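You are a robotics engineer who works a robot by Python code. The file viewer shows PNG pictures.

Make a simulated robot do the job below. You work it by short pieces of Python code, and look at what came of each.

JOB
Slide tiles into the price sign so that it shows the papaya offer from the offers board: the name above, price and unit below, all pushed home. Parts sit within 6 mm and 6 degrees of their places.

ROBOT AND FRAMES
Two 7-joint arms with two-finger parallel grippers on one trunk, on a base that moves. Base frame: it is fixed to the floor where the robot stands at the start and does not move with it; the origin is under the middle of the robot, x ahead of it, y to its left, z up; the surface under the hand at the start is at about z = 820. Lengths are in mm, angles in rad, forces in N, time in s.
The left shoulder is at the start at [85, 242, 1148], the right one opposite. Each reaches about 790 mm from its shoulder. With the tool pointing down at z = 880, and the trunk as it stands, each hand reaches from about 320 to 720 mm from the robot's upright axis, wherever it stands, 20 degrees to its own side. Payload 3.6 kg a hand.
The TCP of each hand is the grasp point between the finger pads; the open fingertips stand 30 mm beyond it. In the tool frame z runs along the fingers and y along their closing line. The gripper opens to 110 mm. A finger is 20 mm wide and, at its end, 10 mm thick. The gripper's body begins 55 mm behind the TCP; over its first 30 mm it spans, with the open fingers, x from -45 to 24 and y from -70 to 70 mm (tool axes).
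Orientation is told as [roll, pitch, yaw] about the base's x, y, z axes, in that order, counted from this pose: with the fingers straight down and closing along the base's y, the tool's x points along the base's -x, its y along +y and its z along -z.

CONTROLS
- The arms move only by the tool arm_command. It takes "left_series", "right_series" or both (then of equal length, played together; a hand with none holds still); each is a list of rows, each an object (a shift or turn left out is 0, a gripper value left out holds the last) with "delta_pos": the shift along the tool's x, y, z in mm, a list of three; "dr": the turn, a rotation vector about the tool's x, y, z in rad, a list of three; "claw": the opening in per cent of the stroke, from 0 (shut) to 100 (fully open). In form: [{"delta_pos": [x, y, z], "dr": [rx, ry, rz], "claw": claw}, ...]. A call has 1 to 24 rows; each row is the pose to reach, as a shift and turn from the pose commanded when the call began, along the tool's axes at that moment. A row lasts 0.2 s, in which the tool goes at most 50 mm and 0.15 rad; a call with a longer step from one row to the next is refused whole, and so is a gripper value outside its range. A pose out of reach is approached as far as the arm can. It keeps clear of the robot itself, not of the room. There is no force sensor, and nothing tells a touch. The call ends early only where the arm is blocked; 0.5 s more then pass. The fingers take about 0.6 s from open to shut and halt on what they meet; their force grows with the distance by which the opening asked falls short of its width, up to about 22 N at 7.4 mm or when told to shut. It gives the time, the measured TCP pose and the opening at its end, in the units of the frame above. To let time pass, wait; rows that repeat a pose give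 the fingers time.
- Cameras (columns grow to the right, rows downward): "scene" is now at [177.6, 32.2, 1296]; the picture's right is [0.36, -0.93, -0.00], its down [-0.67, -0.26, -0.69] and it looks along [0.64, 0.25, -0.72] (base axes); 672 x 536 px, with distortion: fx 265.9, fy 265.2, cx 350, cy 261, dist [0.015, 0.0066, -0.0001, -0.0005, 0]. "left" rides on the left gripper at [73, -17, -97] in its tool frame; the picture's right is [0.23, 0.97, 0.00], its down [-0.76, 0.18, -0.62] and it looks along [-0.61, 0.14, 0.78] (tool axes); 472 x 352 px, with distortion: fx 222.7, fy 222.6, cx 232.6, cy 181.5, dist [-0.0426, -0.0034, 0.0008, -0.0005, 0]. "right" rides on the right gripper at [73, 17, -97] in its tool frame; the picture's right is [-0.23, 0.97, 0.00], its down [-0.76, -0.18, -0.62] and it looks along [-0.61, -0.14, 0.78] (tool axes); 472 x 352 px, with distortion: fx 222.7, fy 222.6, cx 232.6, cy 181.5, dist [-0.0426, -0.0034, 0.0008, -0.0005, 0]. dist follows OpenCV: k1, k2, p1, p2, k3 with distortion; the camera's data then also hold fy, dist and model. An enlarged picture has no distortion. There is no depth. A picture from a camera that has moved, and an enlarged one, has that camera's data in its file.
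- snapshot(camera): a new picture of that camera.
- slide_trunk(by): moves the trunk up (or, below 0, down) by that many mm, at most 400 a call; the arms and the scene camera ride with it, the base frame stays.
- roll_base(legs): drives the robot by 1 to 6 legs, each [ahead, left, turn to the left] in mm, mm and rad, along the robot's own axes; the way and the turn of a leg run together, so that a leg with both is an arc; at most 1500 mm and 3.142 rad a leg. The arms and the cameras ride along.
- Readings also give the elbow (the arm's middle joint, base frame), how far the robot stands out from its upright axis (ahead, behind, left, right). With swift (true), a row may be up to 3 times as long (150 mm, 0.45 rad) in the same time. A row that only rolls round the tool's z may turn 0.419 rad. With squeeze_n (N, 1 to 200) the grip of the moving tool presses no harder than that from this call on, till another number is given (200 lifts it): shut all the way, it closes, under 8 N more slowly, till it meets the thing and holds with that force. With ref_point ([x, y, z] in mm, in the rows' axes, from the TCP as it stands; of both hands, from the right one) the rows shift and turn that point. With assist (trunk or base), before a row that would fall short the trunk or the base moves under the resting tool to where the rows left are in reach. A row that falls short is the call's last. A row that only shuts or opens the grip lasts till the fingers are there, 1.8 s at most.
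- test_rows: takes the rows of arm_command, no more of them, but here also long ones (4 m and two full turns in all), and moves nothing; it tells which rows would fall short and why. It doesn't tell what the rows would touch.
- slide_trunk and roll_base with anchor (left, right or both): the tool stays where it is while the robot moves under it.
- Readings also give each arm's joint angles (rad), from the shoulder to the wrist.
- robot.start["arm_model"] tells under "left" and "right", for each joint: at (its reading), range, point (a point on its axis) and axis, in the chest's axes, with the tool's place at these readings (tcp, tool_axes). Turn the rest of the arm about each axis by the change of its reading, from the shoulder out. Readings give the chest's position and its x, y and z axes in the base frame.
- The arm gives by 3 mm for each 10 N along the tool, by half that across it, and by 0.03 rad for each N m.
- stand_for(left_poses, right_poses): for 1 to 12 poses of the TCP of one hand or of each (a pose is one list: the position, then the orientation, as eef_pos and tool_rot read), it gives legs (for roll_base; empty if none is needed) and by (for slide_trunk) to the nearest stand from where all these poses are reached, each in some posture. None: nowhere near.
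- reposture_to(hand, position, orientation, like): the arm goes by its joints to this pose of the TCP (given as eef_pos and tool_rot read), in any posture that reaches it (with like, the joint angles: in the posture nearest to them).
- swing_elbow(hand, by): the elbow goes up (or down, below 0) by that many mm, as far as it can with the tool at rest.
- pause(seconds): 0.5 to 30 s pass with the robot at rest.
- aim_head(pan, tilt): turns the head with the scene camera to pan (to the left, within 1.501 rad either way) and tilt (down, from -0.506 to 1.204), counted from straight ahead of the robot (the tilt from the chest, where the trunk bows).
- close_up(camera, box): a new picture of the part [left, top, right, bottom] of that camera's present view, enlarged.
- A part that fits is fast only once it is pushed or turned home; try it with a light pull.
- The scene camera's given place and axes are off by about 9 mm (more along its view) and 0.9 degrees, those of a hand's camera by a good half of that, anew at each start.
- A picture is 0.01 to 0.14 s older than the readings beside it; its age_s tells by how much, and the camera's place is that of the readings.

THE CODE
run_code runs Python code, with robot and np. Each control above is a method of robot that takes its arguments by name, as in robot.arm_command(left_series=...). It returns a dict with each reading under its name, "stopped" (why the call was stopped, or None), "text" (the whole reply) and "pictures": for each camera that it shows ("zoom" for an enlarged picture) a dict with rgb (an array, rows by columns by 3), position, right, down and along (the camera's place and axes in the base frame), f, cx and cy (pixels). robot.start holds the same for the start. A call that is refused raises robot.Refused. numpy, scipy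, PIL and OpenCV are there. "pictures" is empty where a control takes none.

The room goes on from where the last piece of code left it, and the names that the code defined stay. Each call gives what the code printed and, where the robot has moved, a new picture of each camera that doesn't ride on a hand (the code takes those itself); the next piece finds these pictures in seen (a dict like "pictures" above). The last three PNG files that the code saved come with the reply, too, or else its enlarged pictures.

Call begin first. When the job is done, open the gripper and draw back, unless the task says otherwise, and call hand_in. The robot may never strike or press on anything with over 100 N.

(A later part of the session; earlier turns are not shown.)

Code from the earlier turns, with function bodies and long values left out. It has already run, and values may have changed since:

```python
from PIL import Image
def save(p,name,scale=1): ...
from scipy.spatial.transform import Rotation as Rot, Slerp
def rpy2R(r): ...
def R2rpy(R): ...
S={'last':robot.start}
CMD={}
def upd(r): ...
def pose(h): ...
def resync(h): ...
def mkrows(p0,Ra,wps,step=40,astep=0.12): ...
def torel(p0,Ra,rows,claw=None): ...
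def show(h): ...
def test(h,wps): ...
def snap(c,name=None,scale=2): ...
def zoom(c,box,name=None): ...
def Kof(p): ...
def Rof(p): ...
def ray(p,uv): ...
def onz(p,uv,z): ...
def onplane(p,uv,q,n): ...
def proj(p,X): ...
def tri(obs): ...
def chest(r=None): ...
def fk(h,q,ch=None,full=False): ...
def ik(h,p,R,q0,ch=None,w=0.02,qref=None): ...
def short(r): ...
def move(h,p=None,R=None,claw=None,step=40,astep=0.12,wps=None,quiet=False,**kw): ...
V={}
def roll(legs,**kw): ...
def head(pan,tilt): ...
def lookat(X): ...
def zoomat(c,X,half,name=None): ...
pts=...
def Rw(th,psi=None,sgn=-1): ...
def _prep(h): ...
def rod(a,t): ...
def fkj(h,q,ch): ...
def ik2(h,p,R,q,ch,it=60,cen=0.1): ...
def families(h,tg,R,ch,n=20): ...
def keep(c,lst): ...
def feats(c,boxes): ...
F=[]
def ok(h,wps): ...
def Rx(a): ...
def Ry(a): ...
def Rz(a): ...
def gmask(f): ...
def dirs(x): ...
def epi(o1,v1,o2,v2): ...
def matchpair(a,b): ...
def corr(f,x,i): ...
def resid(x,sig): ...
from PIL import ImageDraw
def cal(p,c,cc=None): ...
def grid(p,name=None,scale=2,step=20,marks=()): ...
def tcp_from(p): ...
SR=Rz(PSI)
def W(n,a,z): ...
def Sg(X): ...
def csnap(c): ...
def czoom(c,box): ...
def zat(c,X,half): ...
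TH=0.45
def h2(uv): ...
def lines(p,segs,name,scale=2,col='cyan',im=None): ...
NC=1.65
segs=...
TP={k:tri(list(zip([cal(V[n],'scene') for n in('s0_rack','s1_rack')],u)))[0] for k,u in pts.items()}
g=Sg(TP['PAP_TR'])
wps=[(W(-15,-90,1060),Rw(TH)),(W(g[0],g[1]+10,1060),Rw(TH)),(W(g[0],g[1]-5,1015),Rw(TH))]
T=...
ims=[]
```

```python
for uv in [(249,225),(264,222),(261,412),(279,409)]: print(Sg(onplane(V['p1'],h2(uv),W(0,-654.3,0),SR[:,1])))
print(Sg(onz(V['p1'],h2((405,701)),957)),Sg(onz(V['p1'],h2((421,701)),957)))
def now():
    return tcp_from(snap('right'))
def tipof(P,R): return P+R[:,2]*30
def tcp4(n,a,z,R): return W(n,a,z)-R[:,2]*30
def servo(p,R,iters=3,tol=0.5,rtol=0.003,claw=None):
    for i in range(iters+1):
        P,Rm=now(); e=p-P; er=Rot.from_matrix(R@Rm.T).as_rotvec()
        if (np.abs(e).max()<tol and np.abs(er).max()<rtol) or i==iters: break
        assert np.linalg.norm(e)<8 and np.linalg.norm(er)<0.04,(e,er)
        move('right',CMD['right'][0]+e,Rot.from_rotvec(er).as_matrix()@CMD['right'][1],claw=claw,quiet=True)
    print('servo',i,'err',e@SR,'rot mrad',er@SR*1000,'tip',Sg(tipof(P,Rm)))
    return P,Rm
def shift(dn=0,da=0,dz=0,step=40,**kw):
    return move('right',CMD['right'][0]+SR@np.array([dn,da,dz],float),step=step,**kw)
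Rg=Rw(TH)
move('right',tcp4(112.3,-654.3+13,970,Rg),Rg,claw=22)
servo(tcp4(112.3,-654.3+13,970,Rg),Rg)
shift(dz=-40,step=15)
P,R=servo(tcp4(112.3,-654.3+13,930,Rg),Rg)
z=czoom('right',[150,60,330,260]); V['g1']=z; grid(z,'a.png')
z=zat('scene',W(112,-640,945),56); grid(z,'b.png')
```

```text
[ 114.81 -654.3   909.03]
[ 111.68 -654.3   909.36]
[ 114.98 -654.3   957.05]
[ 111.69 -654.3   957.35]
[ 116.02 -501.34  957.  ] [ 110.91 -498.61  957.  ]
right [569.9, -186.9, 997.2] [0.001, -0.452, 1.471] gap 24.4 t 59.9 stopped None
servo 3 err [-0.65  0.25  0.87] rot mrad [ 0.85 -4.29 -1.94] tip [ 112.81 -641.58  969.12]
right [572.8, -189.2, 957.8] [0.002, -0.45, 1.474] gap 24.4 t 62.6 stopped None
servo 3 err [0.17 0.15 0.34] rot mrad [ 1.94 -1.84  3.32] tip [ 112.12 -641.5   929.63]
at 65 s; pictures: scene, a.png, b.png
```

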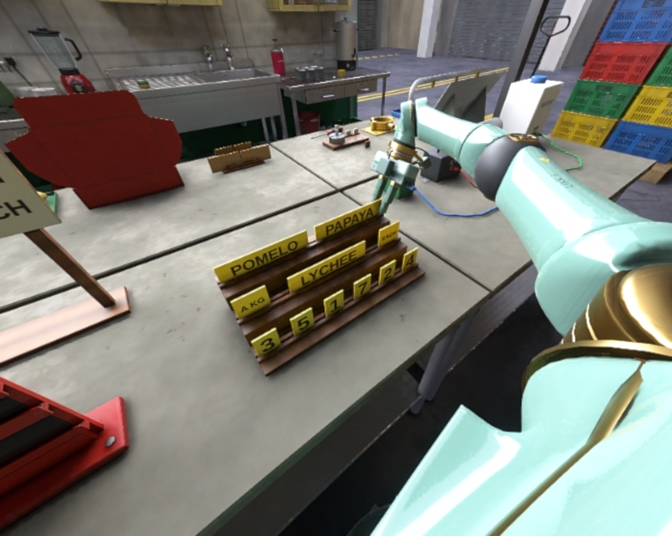

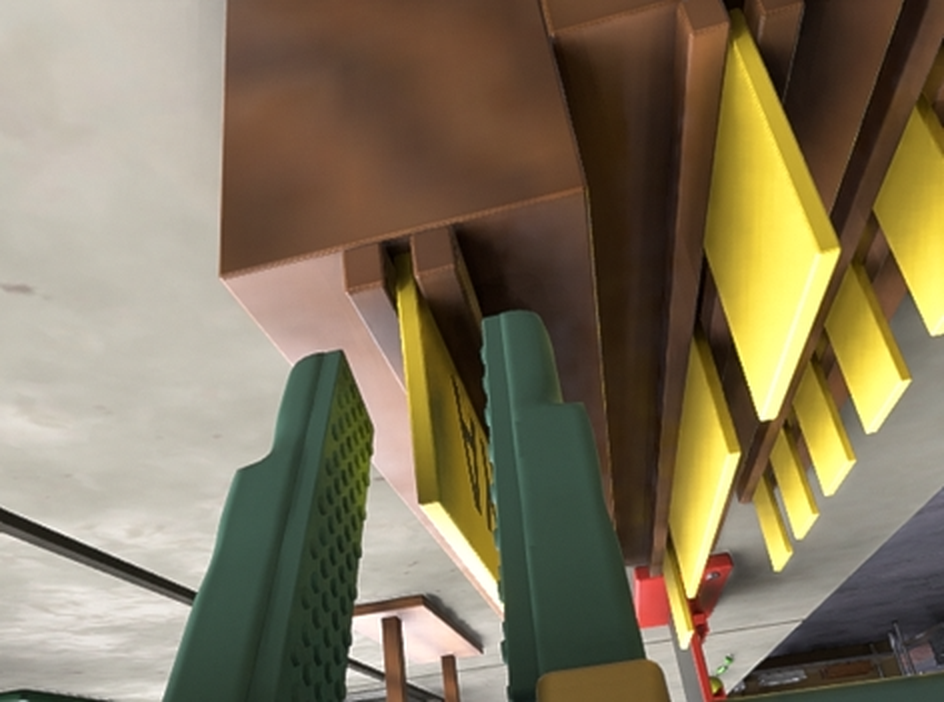

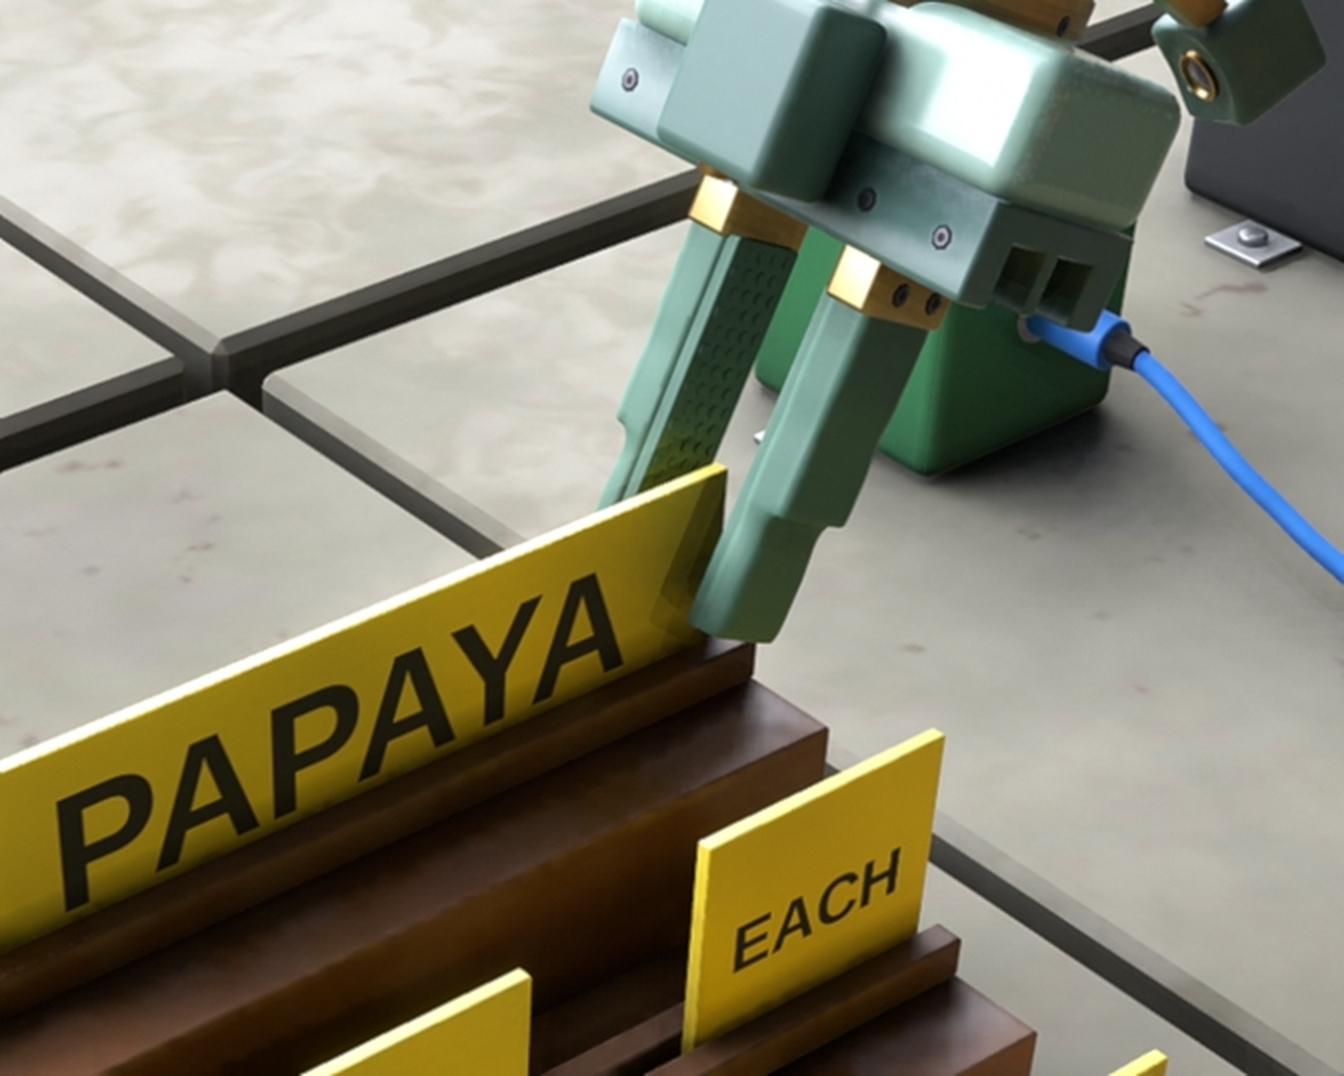

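```python
P,R=now()
def tl(X,P,R): return (np.array(X)-P)@R
for uv in [(342,351),(483,320),(374,432)]:
    print('pad',tl(onplane(V['g1'],h2(uv),P+30*R[:,2],R[:,2]),P,R))
for uv in [(418,505),(438,502),(395,256),(410,253)]:
    X=onplane(V['g1'],h2(uv),W(0,-654.3,0),SR[:,1]); print('tile',Sg(X),tl(X,P,R))
```

```text
pad [ 11.22 -13.39  30.  ]
pad [11.34 12.74 30.  ]
pad [ -8.24 -13.4   30.  ]
tile [ 113.69 -654.3   957.7 ] [-0.63 -1.56 -0.84]
tile [ 110.46 -654.3   957.81] [-0.66  1.66 -0.94]
tile [ 113.36 -654.3   908.53] [20.67 -1.32 43.47]
tile [ 110.49 -654.3   908.66] [20.63  1.55 43.36]
at 65 s; pictures: none, as the robot has not moved
```

```python
def grip(c,n=1,**kw):
    r=upd(robot.arm_command(right_series=[{'claw':float(c)}]*n,**kw)); show('right'); return r
grip(0,3)
P,R=now(); print(Sg(tipof(P,R)))
shift(dz=20,step=5)
shift(dz=40,step=15)
P,R=now(); print(Sg(tipof(P,R)))
z=czoom('right',[150,90,330,260]); V['g2']=z; grid(z,'a.png')
z=zat('scene',W(112,-560,990),70); V['g2s']=z; grid(z,'b.png')
```

```text
right [570.2, -190.0, 958.3] [0.004, -0.452, 1.476] gap 3.6 t 65.6 stopped None
[ 112.59 -642.16  930.78]
right [569.5, -190.4, 977.0] [0.005, -0.447, 1.477] gap 3.6 t 66.9 stopped None
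right [569.4, -189.9, 1017.9] [0.003, -0.449, 1.477] gap 3.6 t 68.0 stopped None
[ 111.18 -641.63  990.1 ]
at 68 s; pictures: scene, a.png, b.png
```

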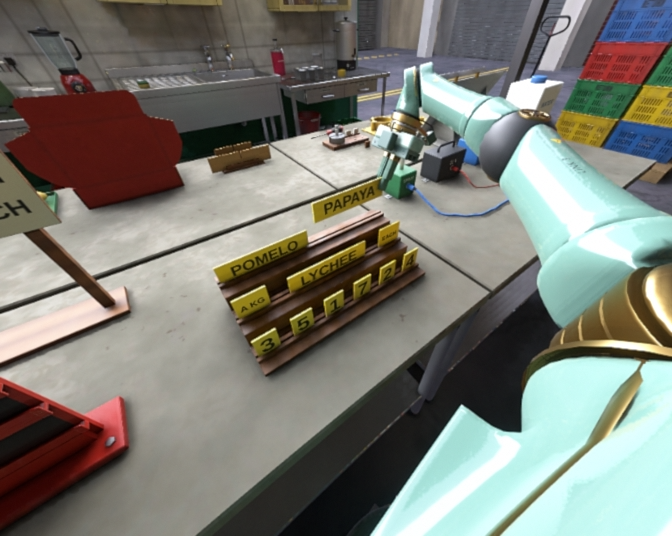

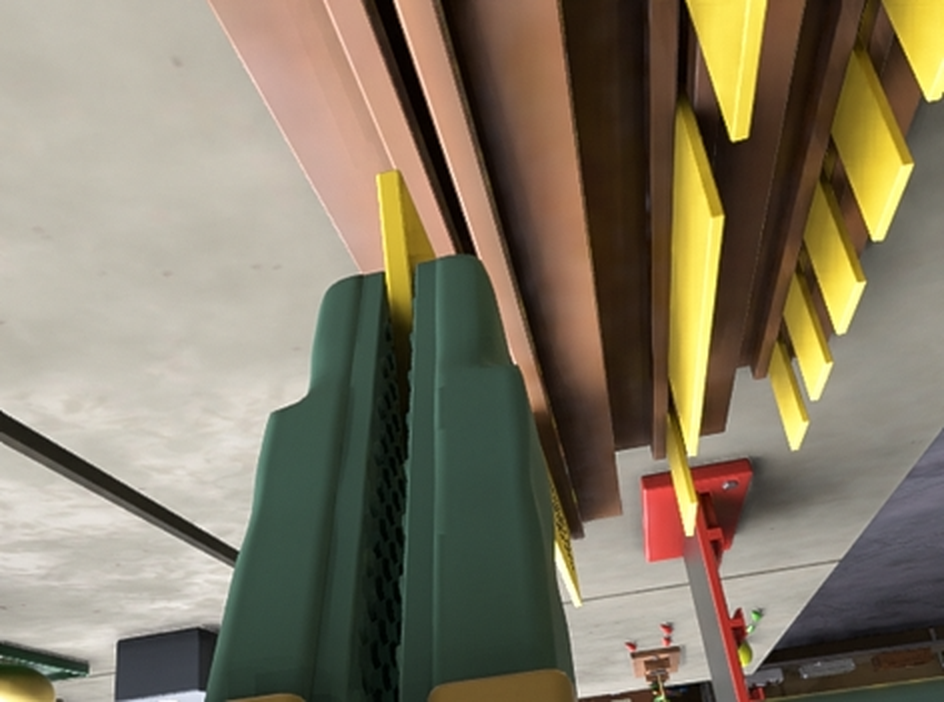

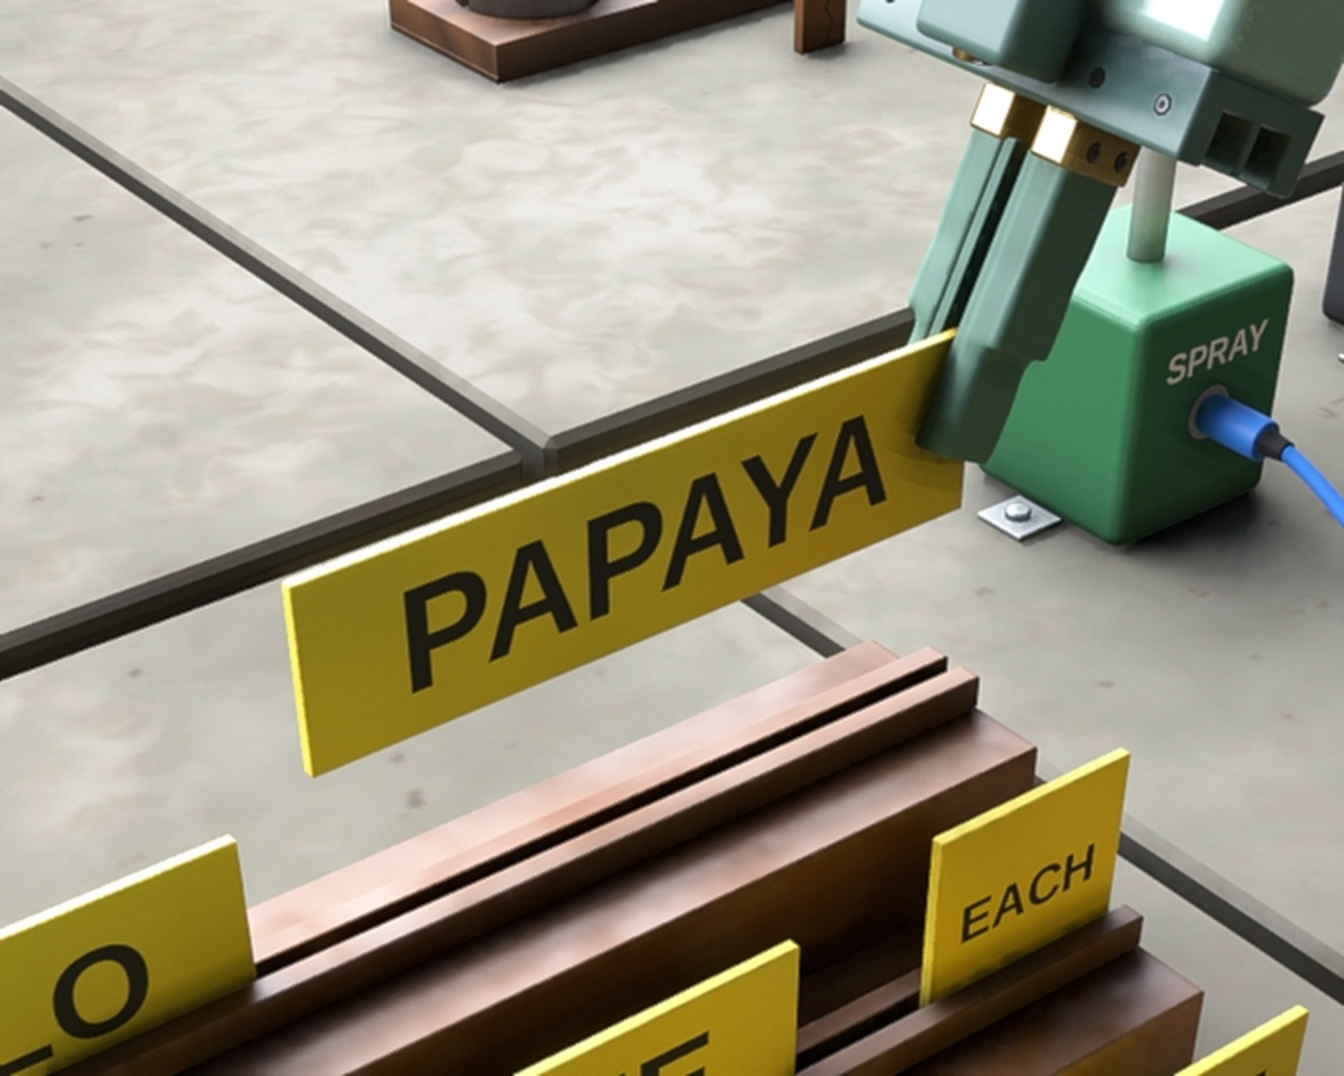

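```python
V['g2s']['tool']=(P,R)
wps=[(tcp4(NC,-620,1000,Rg),Rg),(tcp4(NC,-260,1000,Rg),Rg),(tcp4(NC,-212,971.3,Rg),Rg)]
if ok('right',wps): move('right',wps=wps,step=25)
head(0.2,0.8)
P,R=servo(tcp4(NC,-212,971.3,Rg),Rg)
z=zat('scene',W(0,-110,975),100); z['tool']=(P,R); V['i1']=z; grid(z,'a.png')
z=zat('scene',W(0,-10,975),56); z['tool']=(P,R); V['i1b']=z; grid(z,'b.png')
z=czoom('right',[150,90,330,260]); V['i1r']=z; grid(z,'c.png')
```

```text
right [503.3, 248.0, 996.7] [0.005, -0.451, 1.478] gap 0.0 t 73.0 stopped None
servo 3 err [-0.84 -1.64  0.77] rot mrad [ 3.28  5.49 -3.96] tip [   2.59 -210.44  970.49]
at 76 s; pictures: scene, a.png, b.png, c.png
```

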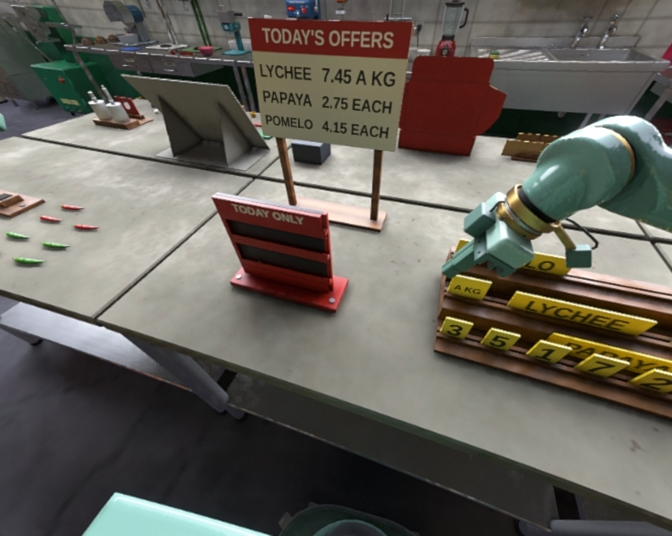

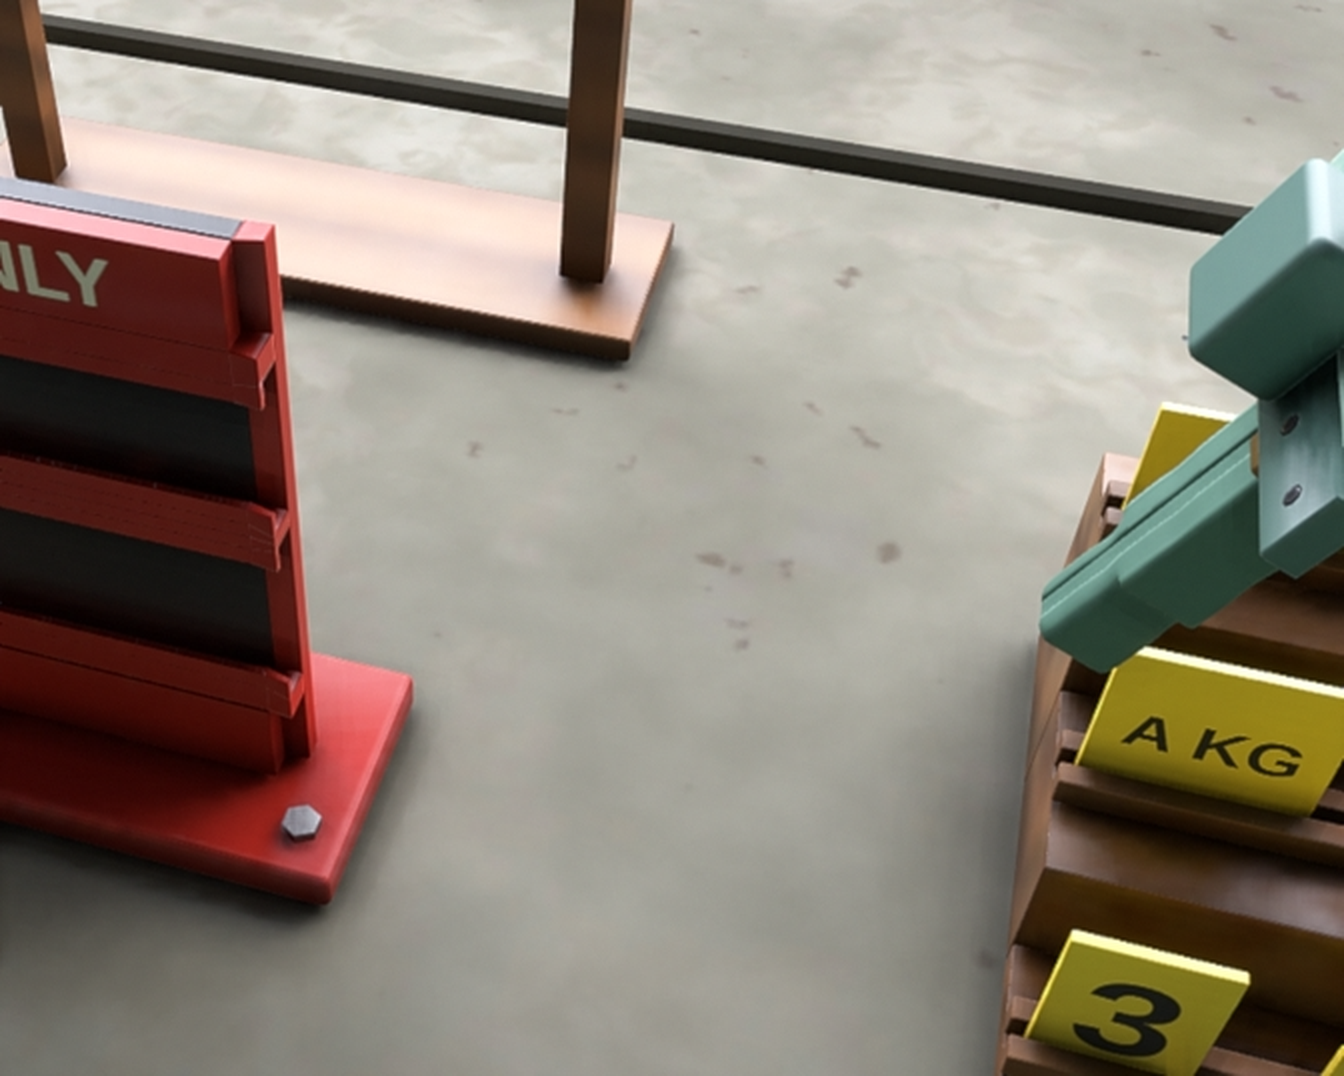

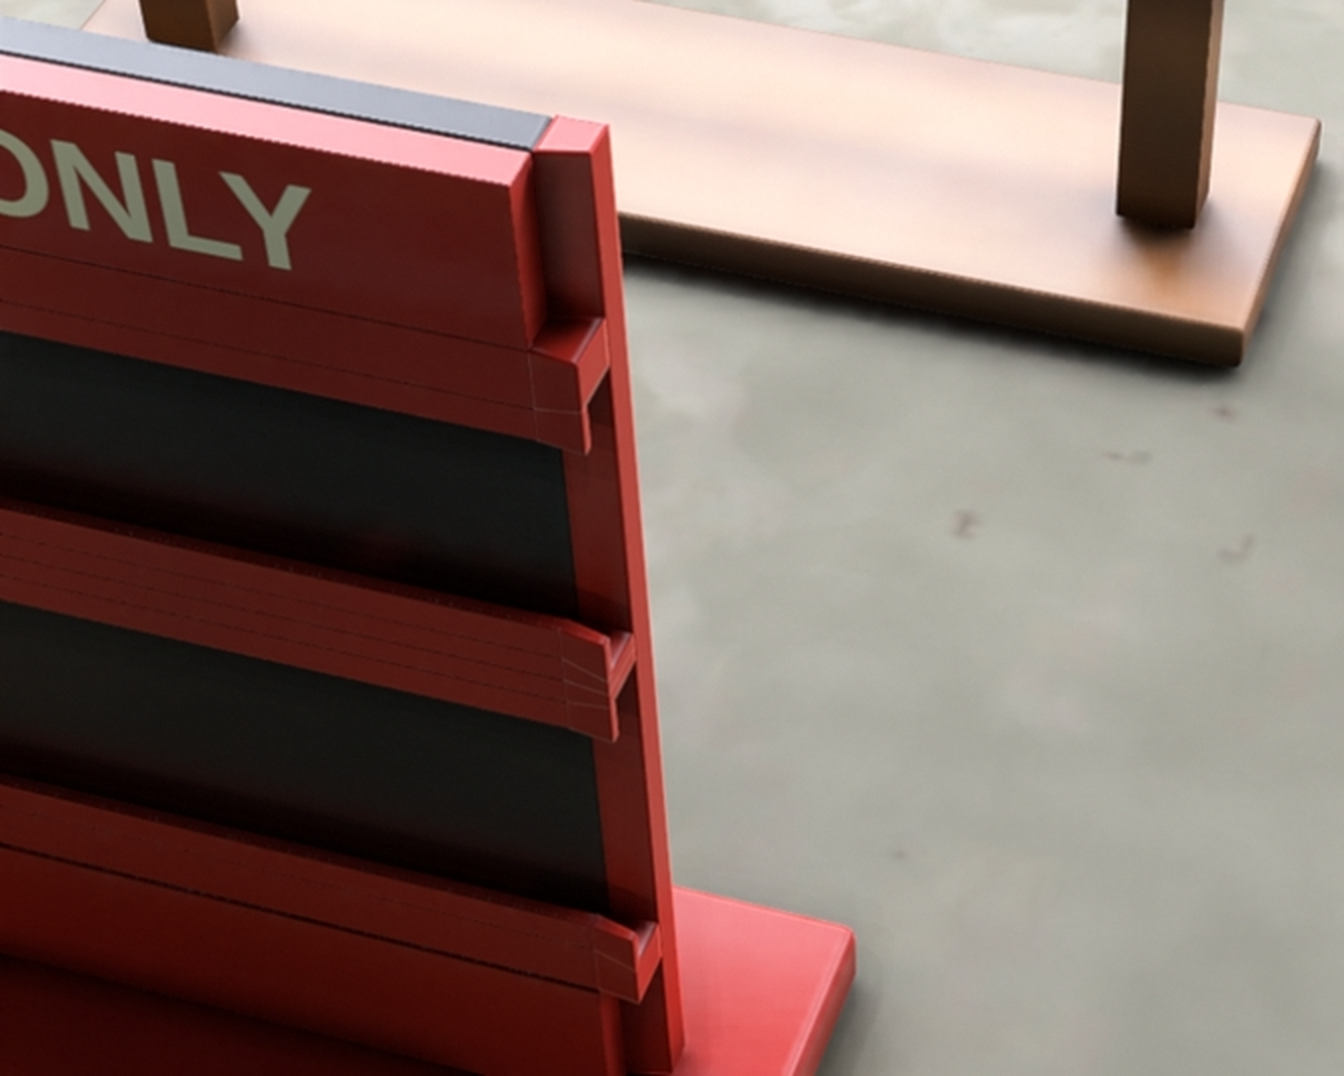

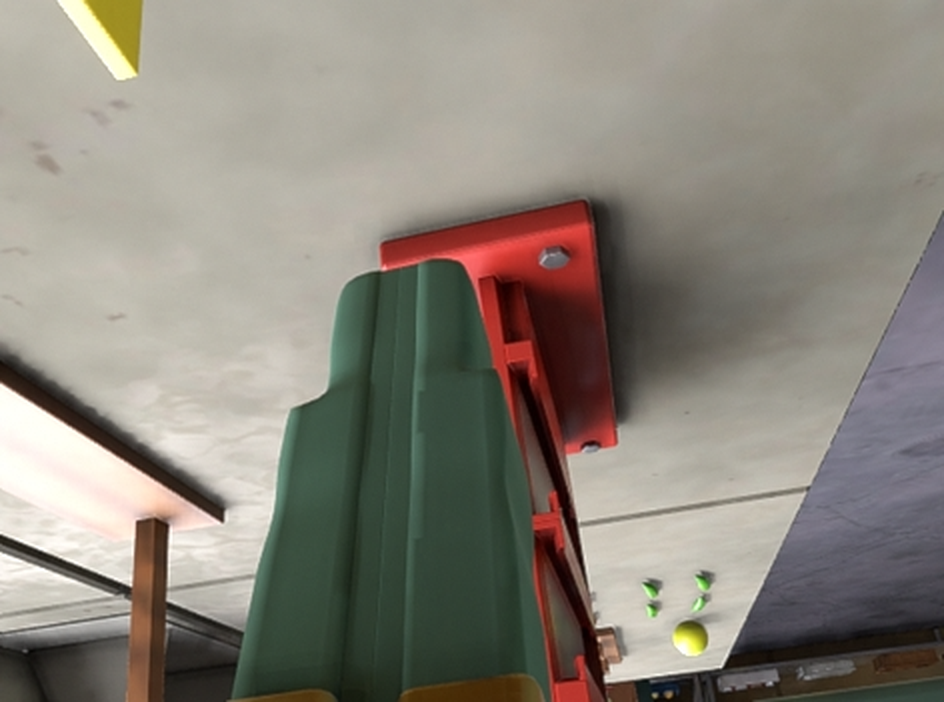

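```python
move('right',tcp4(0,-150,1040,Rg),Rg,claw=60)
head(-0.75,0.85)
z=zat('scene',W(10,-470,870),110); V['d1']=z; grid(z,'a.png')
z=zat('scene',W(0,-400,860),56); V['d1b']=z; grid(z,'b.png')
z=zat('scene',W(0,-560,860),56); V['d1c']=z; grid(z,'c.png')
```

```text
right [505.8, 308.9, 1068.4] [0.0, -0.453, 1.479] gap 66.2 t 77.4 stopped None
at 79 s; pictures: scene, a.png, b.png, c.png
```

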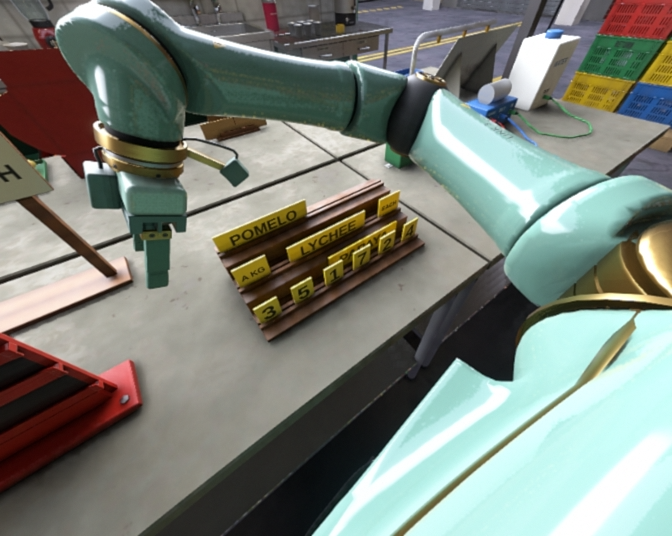

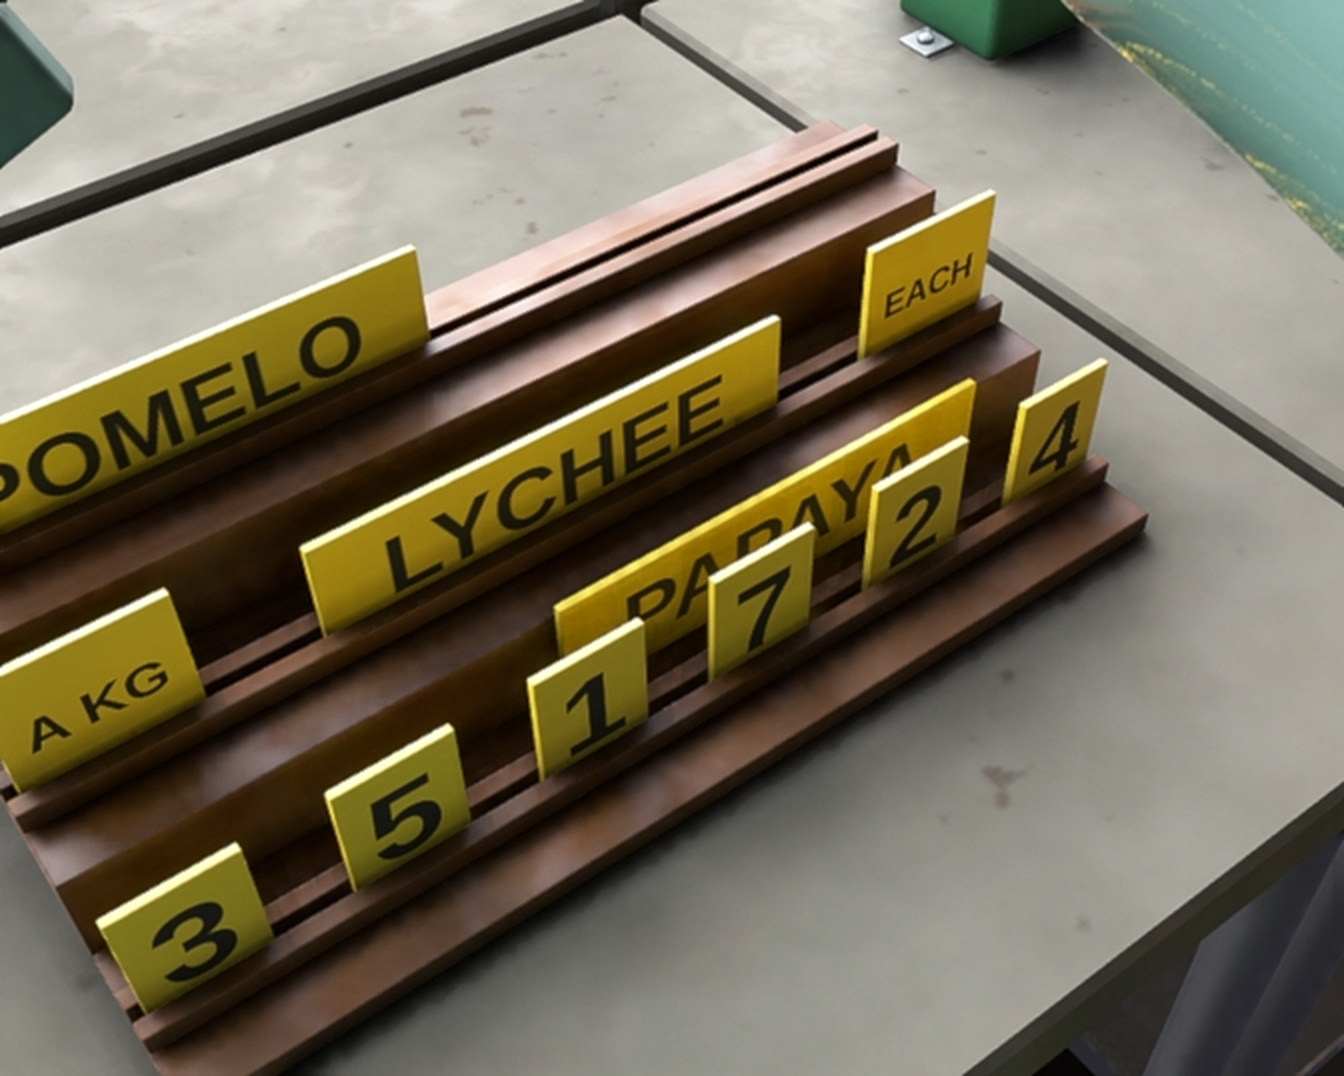

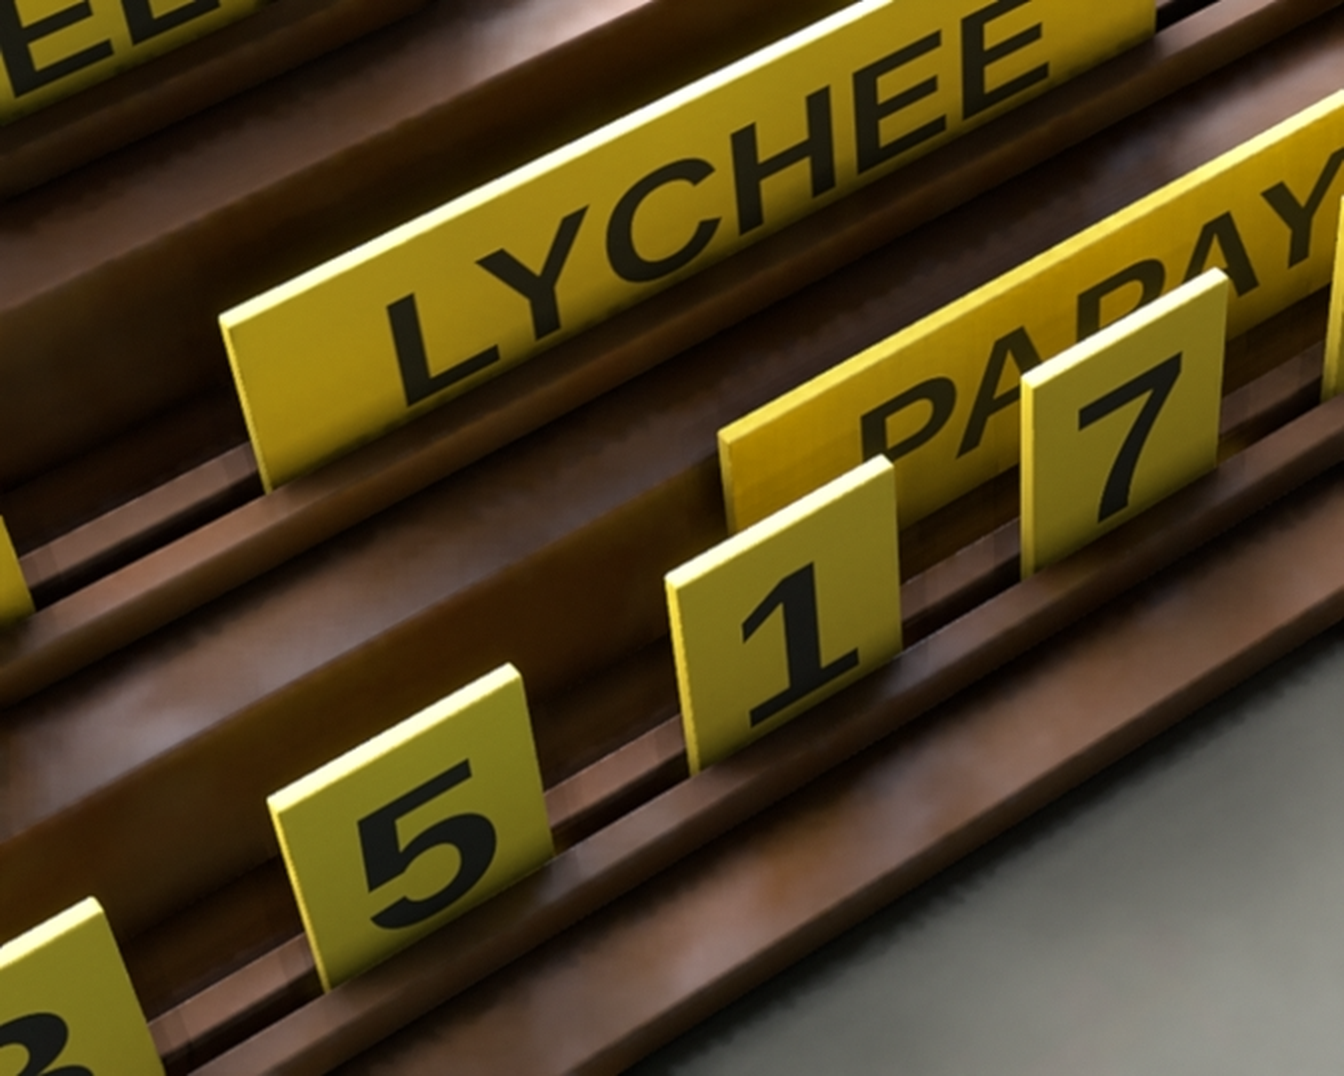

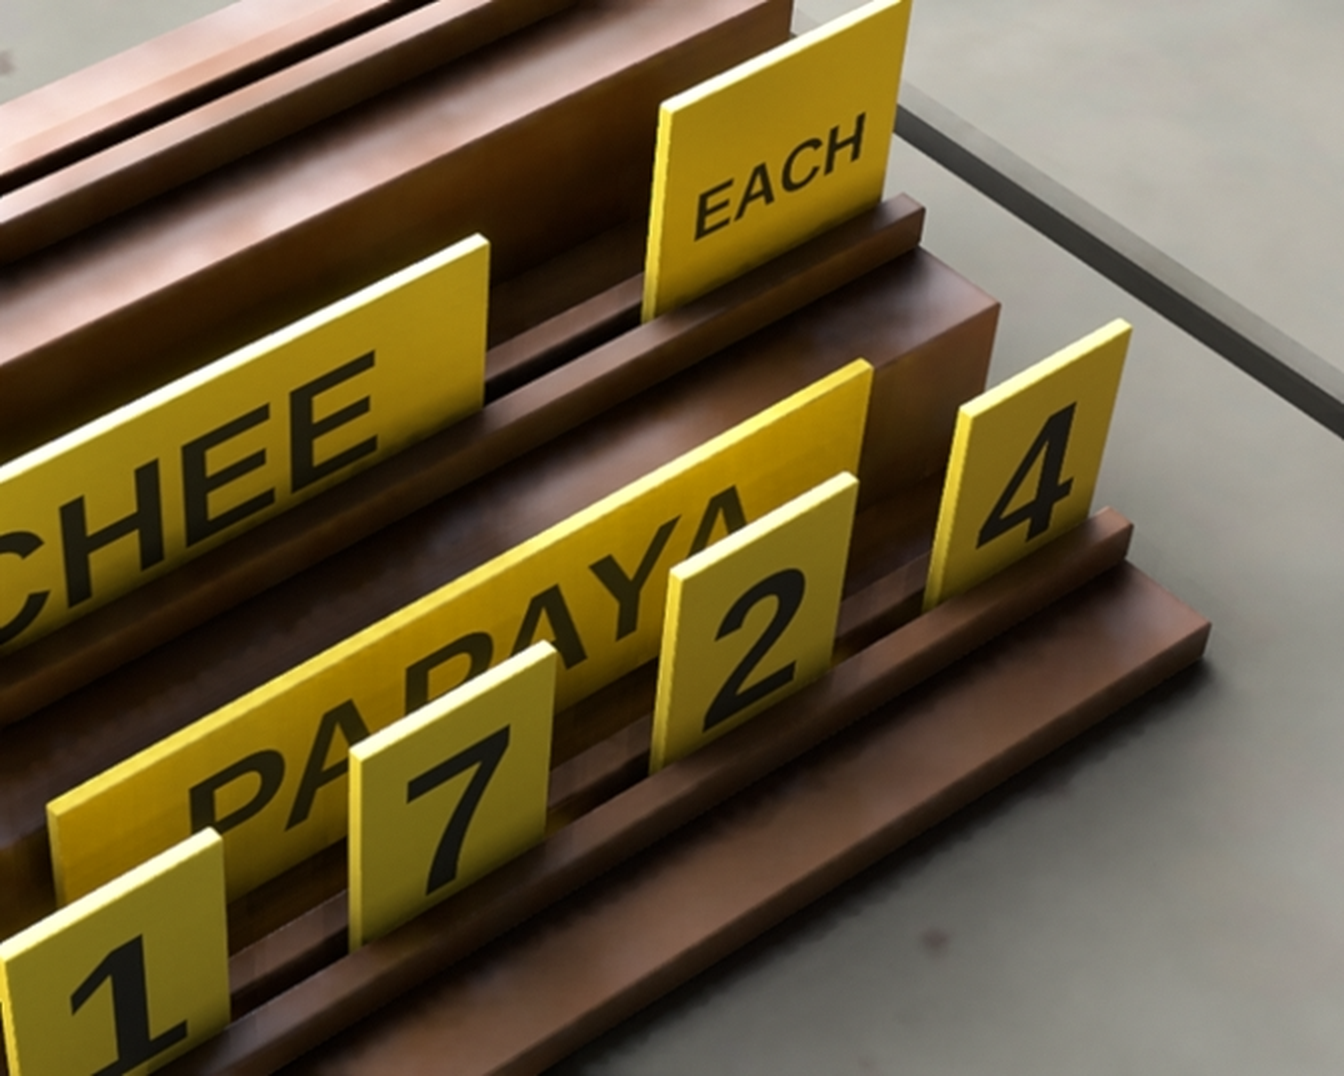

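```python
for nm,uv in [('TLf',(293,590)),('BLf',(313,777)),('BRf',(962,507)),('top near finger',(955,335))]:
    print(nm,Sg(onplane(V['g2s'],h2(uv),W(109.6,0,0),SR[:,0])))
for uv in [(377,175),(399,170)]:
    X=onplane(V['g2'],h2(uv),V['g2s']['tool'][0]+V['g2s']['tool'][1][:,0]*20.65,V['g2s']['tool'][1][:,0]); print(tl(X,*V['g2s']['tool']))
print(onplane(V['p1s'],h2((57,812)),W(111,0,0),SR[:,0])@np.eye(3),Sg(onplane(V['p1s'],h2((57,812)),W(111,0,0),SR[:,0])))
wps=[(tcp4(0,-590,1020,Rg),Rg),(tcp4(0,-610,950,Rg),Rg)]
if ok('right',wps): move('right',wps=wps,step=35)
upd(robot.pause(seconds=0.5))
z=czoom('right',[150,30,350,200]); V['d2']=z; grid(z,'a.png')
z=zat('scene',W(0,-560,880),56); V['d2s']=z; grid(z,'b.png')
```

```text
TLf [ 109.6  -455.41 1014.43]
BLf [ 109.6  -454.91  965.61]
BRf [ 109.6  -654.89  966.69]
top near finger [ 109.6  -647.5  1016.84]
[20.65 -2.03 43.79]
[20.65  1.55 43.74]
[589.37   7.97 955.04] [ 111.   -455.42  955.04]
right [461.9, -146.7, 977.0] [0.001, -0.455, 1.477] gap 66.2 t 82.6 stopped None
at 83 s; pictures: scene, a.png, b.png
```

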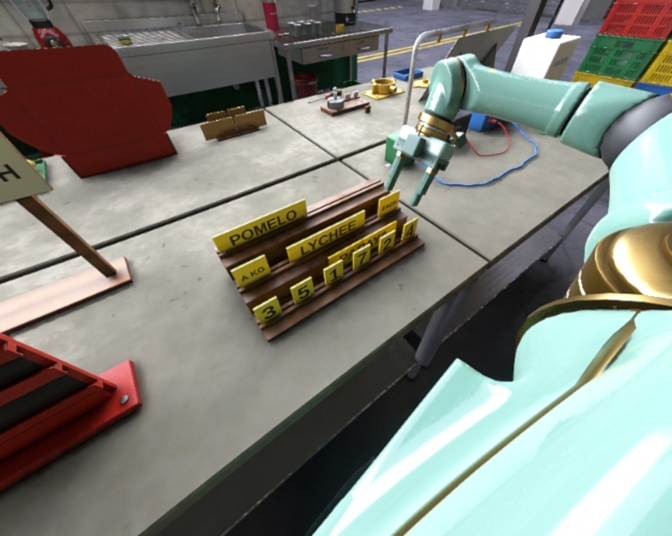

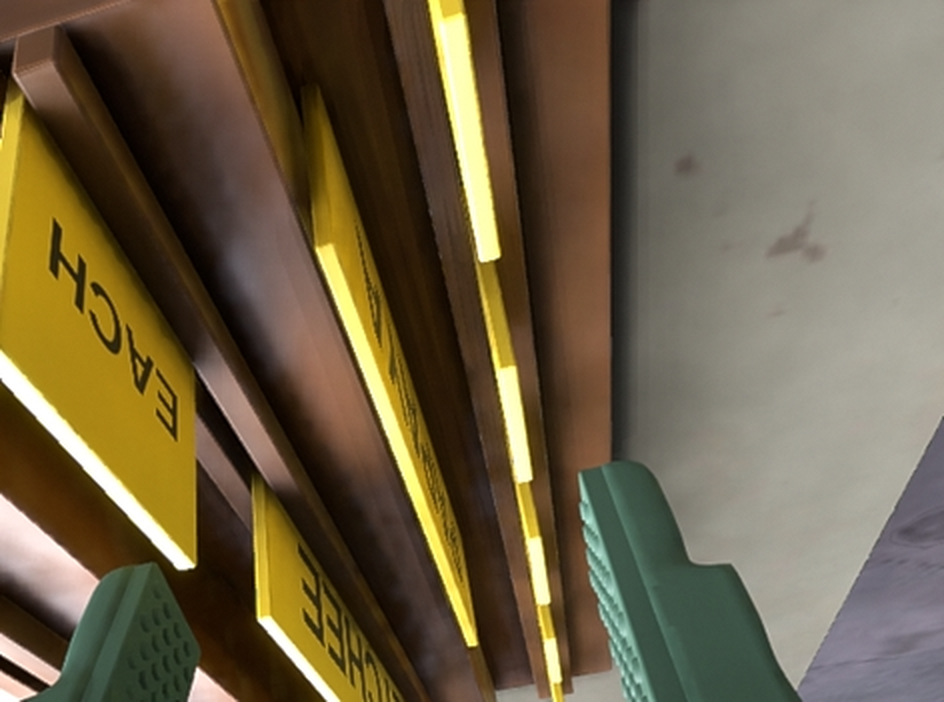

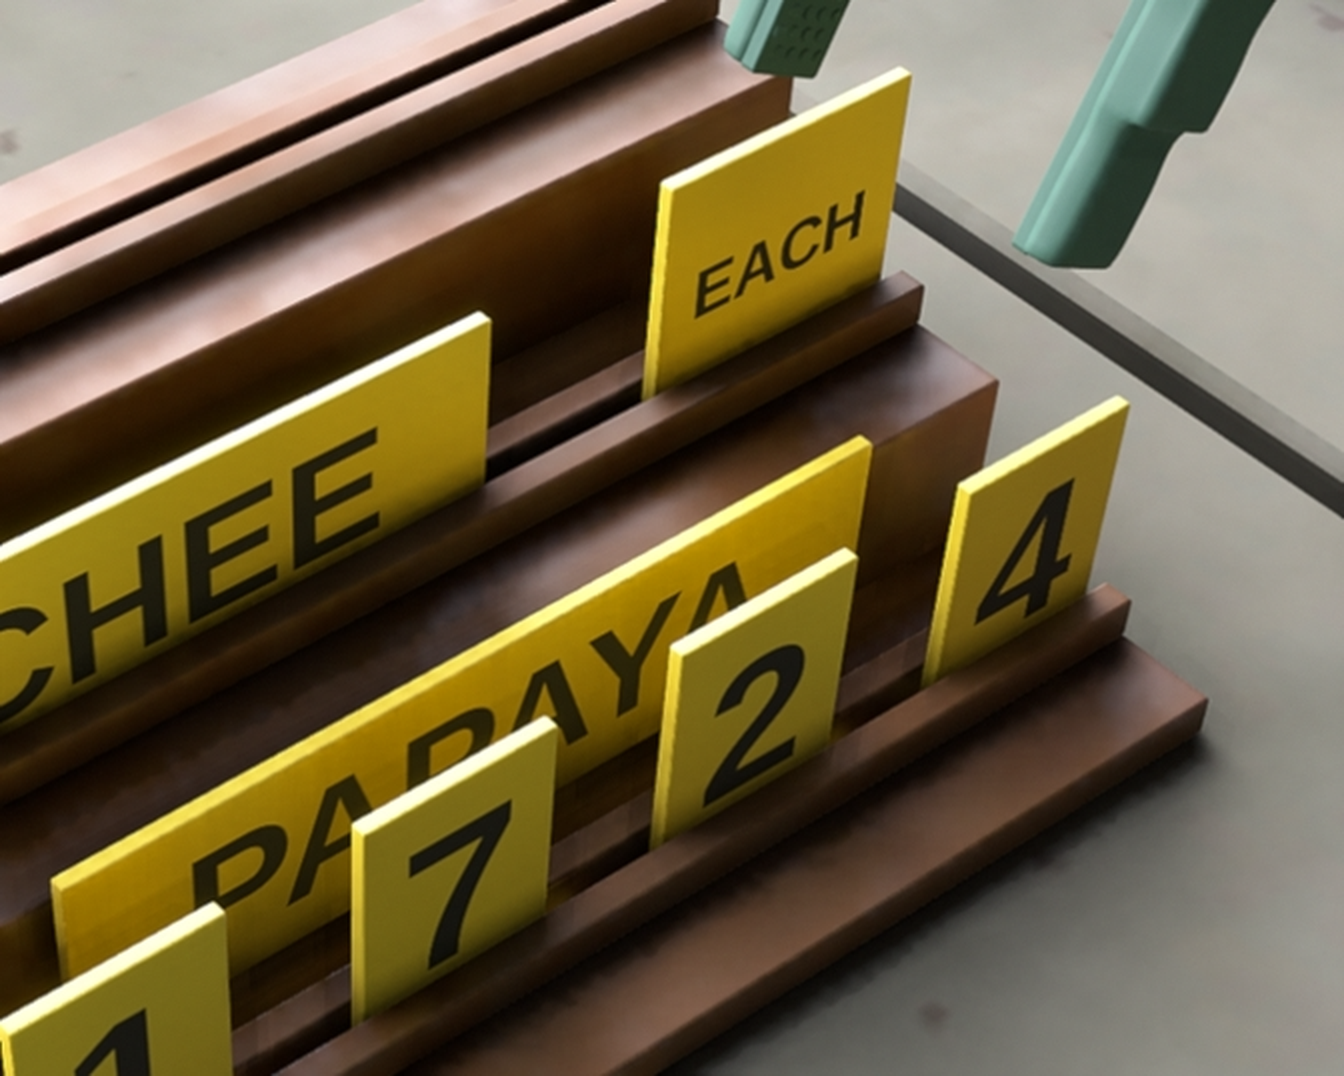

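```python
T2={'TRf':{'d2':(332,243),'d2s':(871,445)},'TRb':{'d2':(316,247),'d2s':(862,436)},'TLf':{'d2':(477,644),'d2s':(61,888)},'TLb':{'d2':(466,646),'d2s':(52,878)},'EA_TLf':{'d2':(196,566),'d2s':(671,191)},'LY_TRf':{'d2':(271,617),'d2s':(491,320)},'4TLf':{'d2':(500,259),'d2s':(970,494)},'2TRf':{'d2':(514,366),'d2s':(857,557)}}
for k,o in T2.items():
    X,e=tri([(V[n],h2(uv)) for n,uv in o.items()]); print(k,Sg(X),e)
for uv in [(303,86),(318,84)]: print('BR',Sg(onz(V['d2'],h2(uv),827.5)))
for k,o in {'step2 front right top':{'d2s':(998,382),'g1':None,'p1':(400,32)},'step3 front right top':{'p1s2':(728,197),'p1':(417,149)}}.items():
    X,e=tri([(V[n],h2(uv)) for n,uv in o.items() if uv]); print(k,Sg(X),e)
print('riser edge',Sg(onz(V['d2'],h2((216,0)),867.3)),Sg(onz(V['d2'],h2((478,700)),867.3)))
print('step2 corner',Sg(onz(V['d2s'],h2((998,382)),866)))
```

```text
TRf [   0.68 -613.01  876.97] [0.82, 0.82]
TRb [   3.78 -613.31  877.21] [0.9, 0.9]
TLf [  -0.41 -413.52  876.97] [0.4, 0.4]
TLb [   3.52 -413.76  876.68] [0.97, 0.97]
EA_TLf [  40.14 -588.75  927.36] [0.64, 0.64]
LY_TRf [  40.01 -543.62  917.47] [0.73, 0.73]
4TLf [ -30.12 -608.48  887.27] [0.74, 0.74]
2TRf [ -29.89 -578.42  887.15] [0.78, 0.78]
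BR [   4.09 -612.8   827.5 ]
BR [   0.81 -612.31  827.5 ]
step2 front right top [  50.77 -666.64  851.55] [31.09, 31.09]
step3 front right top [  78.58 -658.83  906.06] [1.08, 1.08]
riser edge [   7.63 -654.34  867.3 ] [   9.88 -325.75  867.3 ]
step2 corner [   6.96 -658.92  866.  ]
at 83 s; pictures: none, as the robot has not moved
```

```python
R00=Rw(0.0)
wps=[(tcp4(2.2,-515,950,R00),R00)]
assert ok('right',wps); move('right',wps=wps,claw=14,step=25)
move('right',tcp4(2.2,-515,895,R00),R00,step=15)
P,R=servo(tcp4(2.2,-515,895,R00),R00,iters=2,tol=0.7,rtol=0.005)
shift(dz=-23,step=8)
P,R=servo(tcp4(2.2,-515,870.5,R00),R00,iters=2,tol=0.7,rtol=0.005)
z=czoom('right',[170,90,310,200]); V['g3']=z; grid(z,'a.png')
z=zat('scene',W(0,-515,880),56); grid(z,'b.png')
```

```text
right [475.0, -38.5, 982.8] [-0.004, 0.001, 1.472] gap 14.8 t 84.5 stopped None
right [475.2, -40.4, 925.0] [-0.004, -0.002, 1.472] gap 14.8 t 85.6 stopped None
servo 2 err [-0.61 -0.37  0.37] rot mrad [ 0.5  -8.51 -1.57] tip [   2.55 -514.65  894.63]
right [475.4, -41.8, 901.7] [0.009, -0.001, 1.471] gap 14.8 t 87.8 stopped None
servo 2 err [-0.06 -0.3  -0.46] rot mrad [-1.16  4.66  0.67] tip [   2.4  -514.66  870.96]
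at 89 s; pictures: scene, a.png, b.png
```

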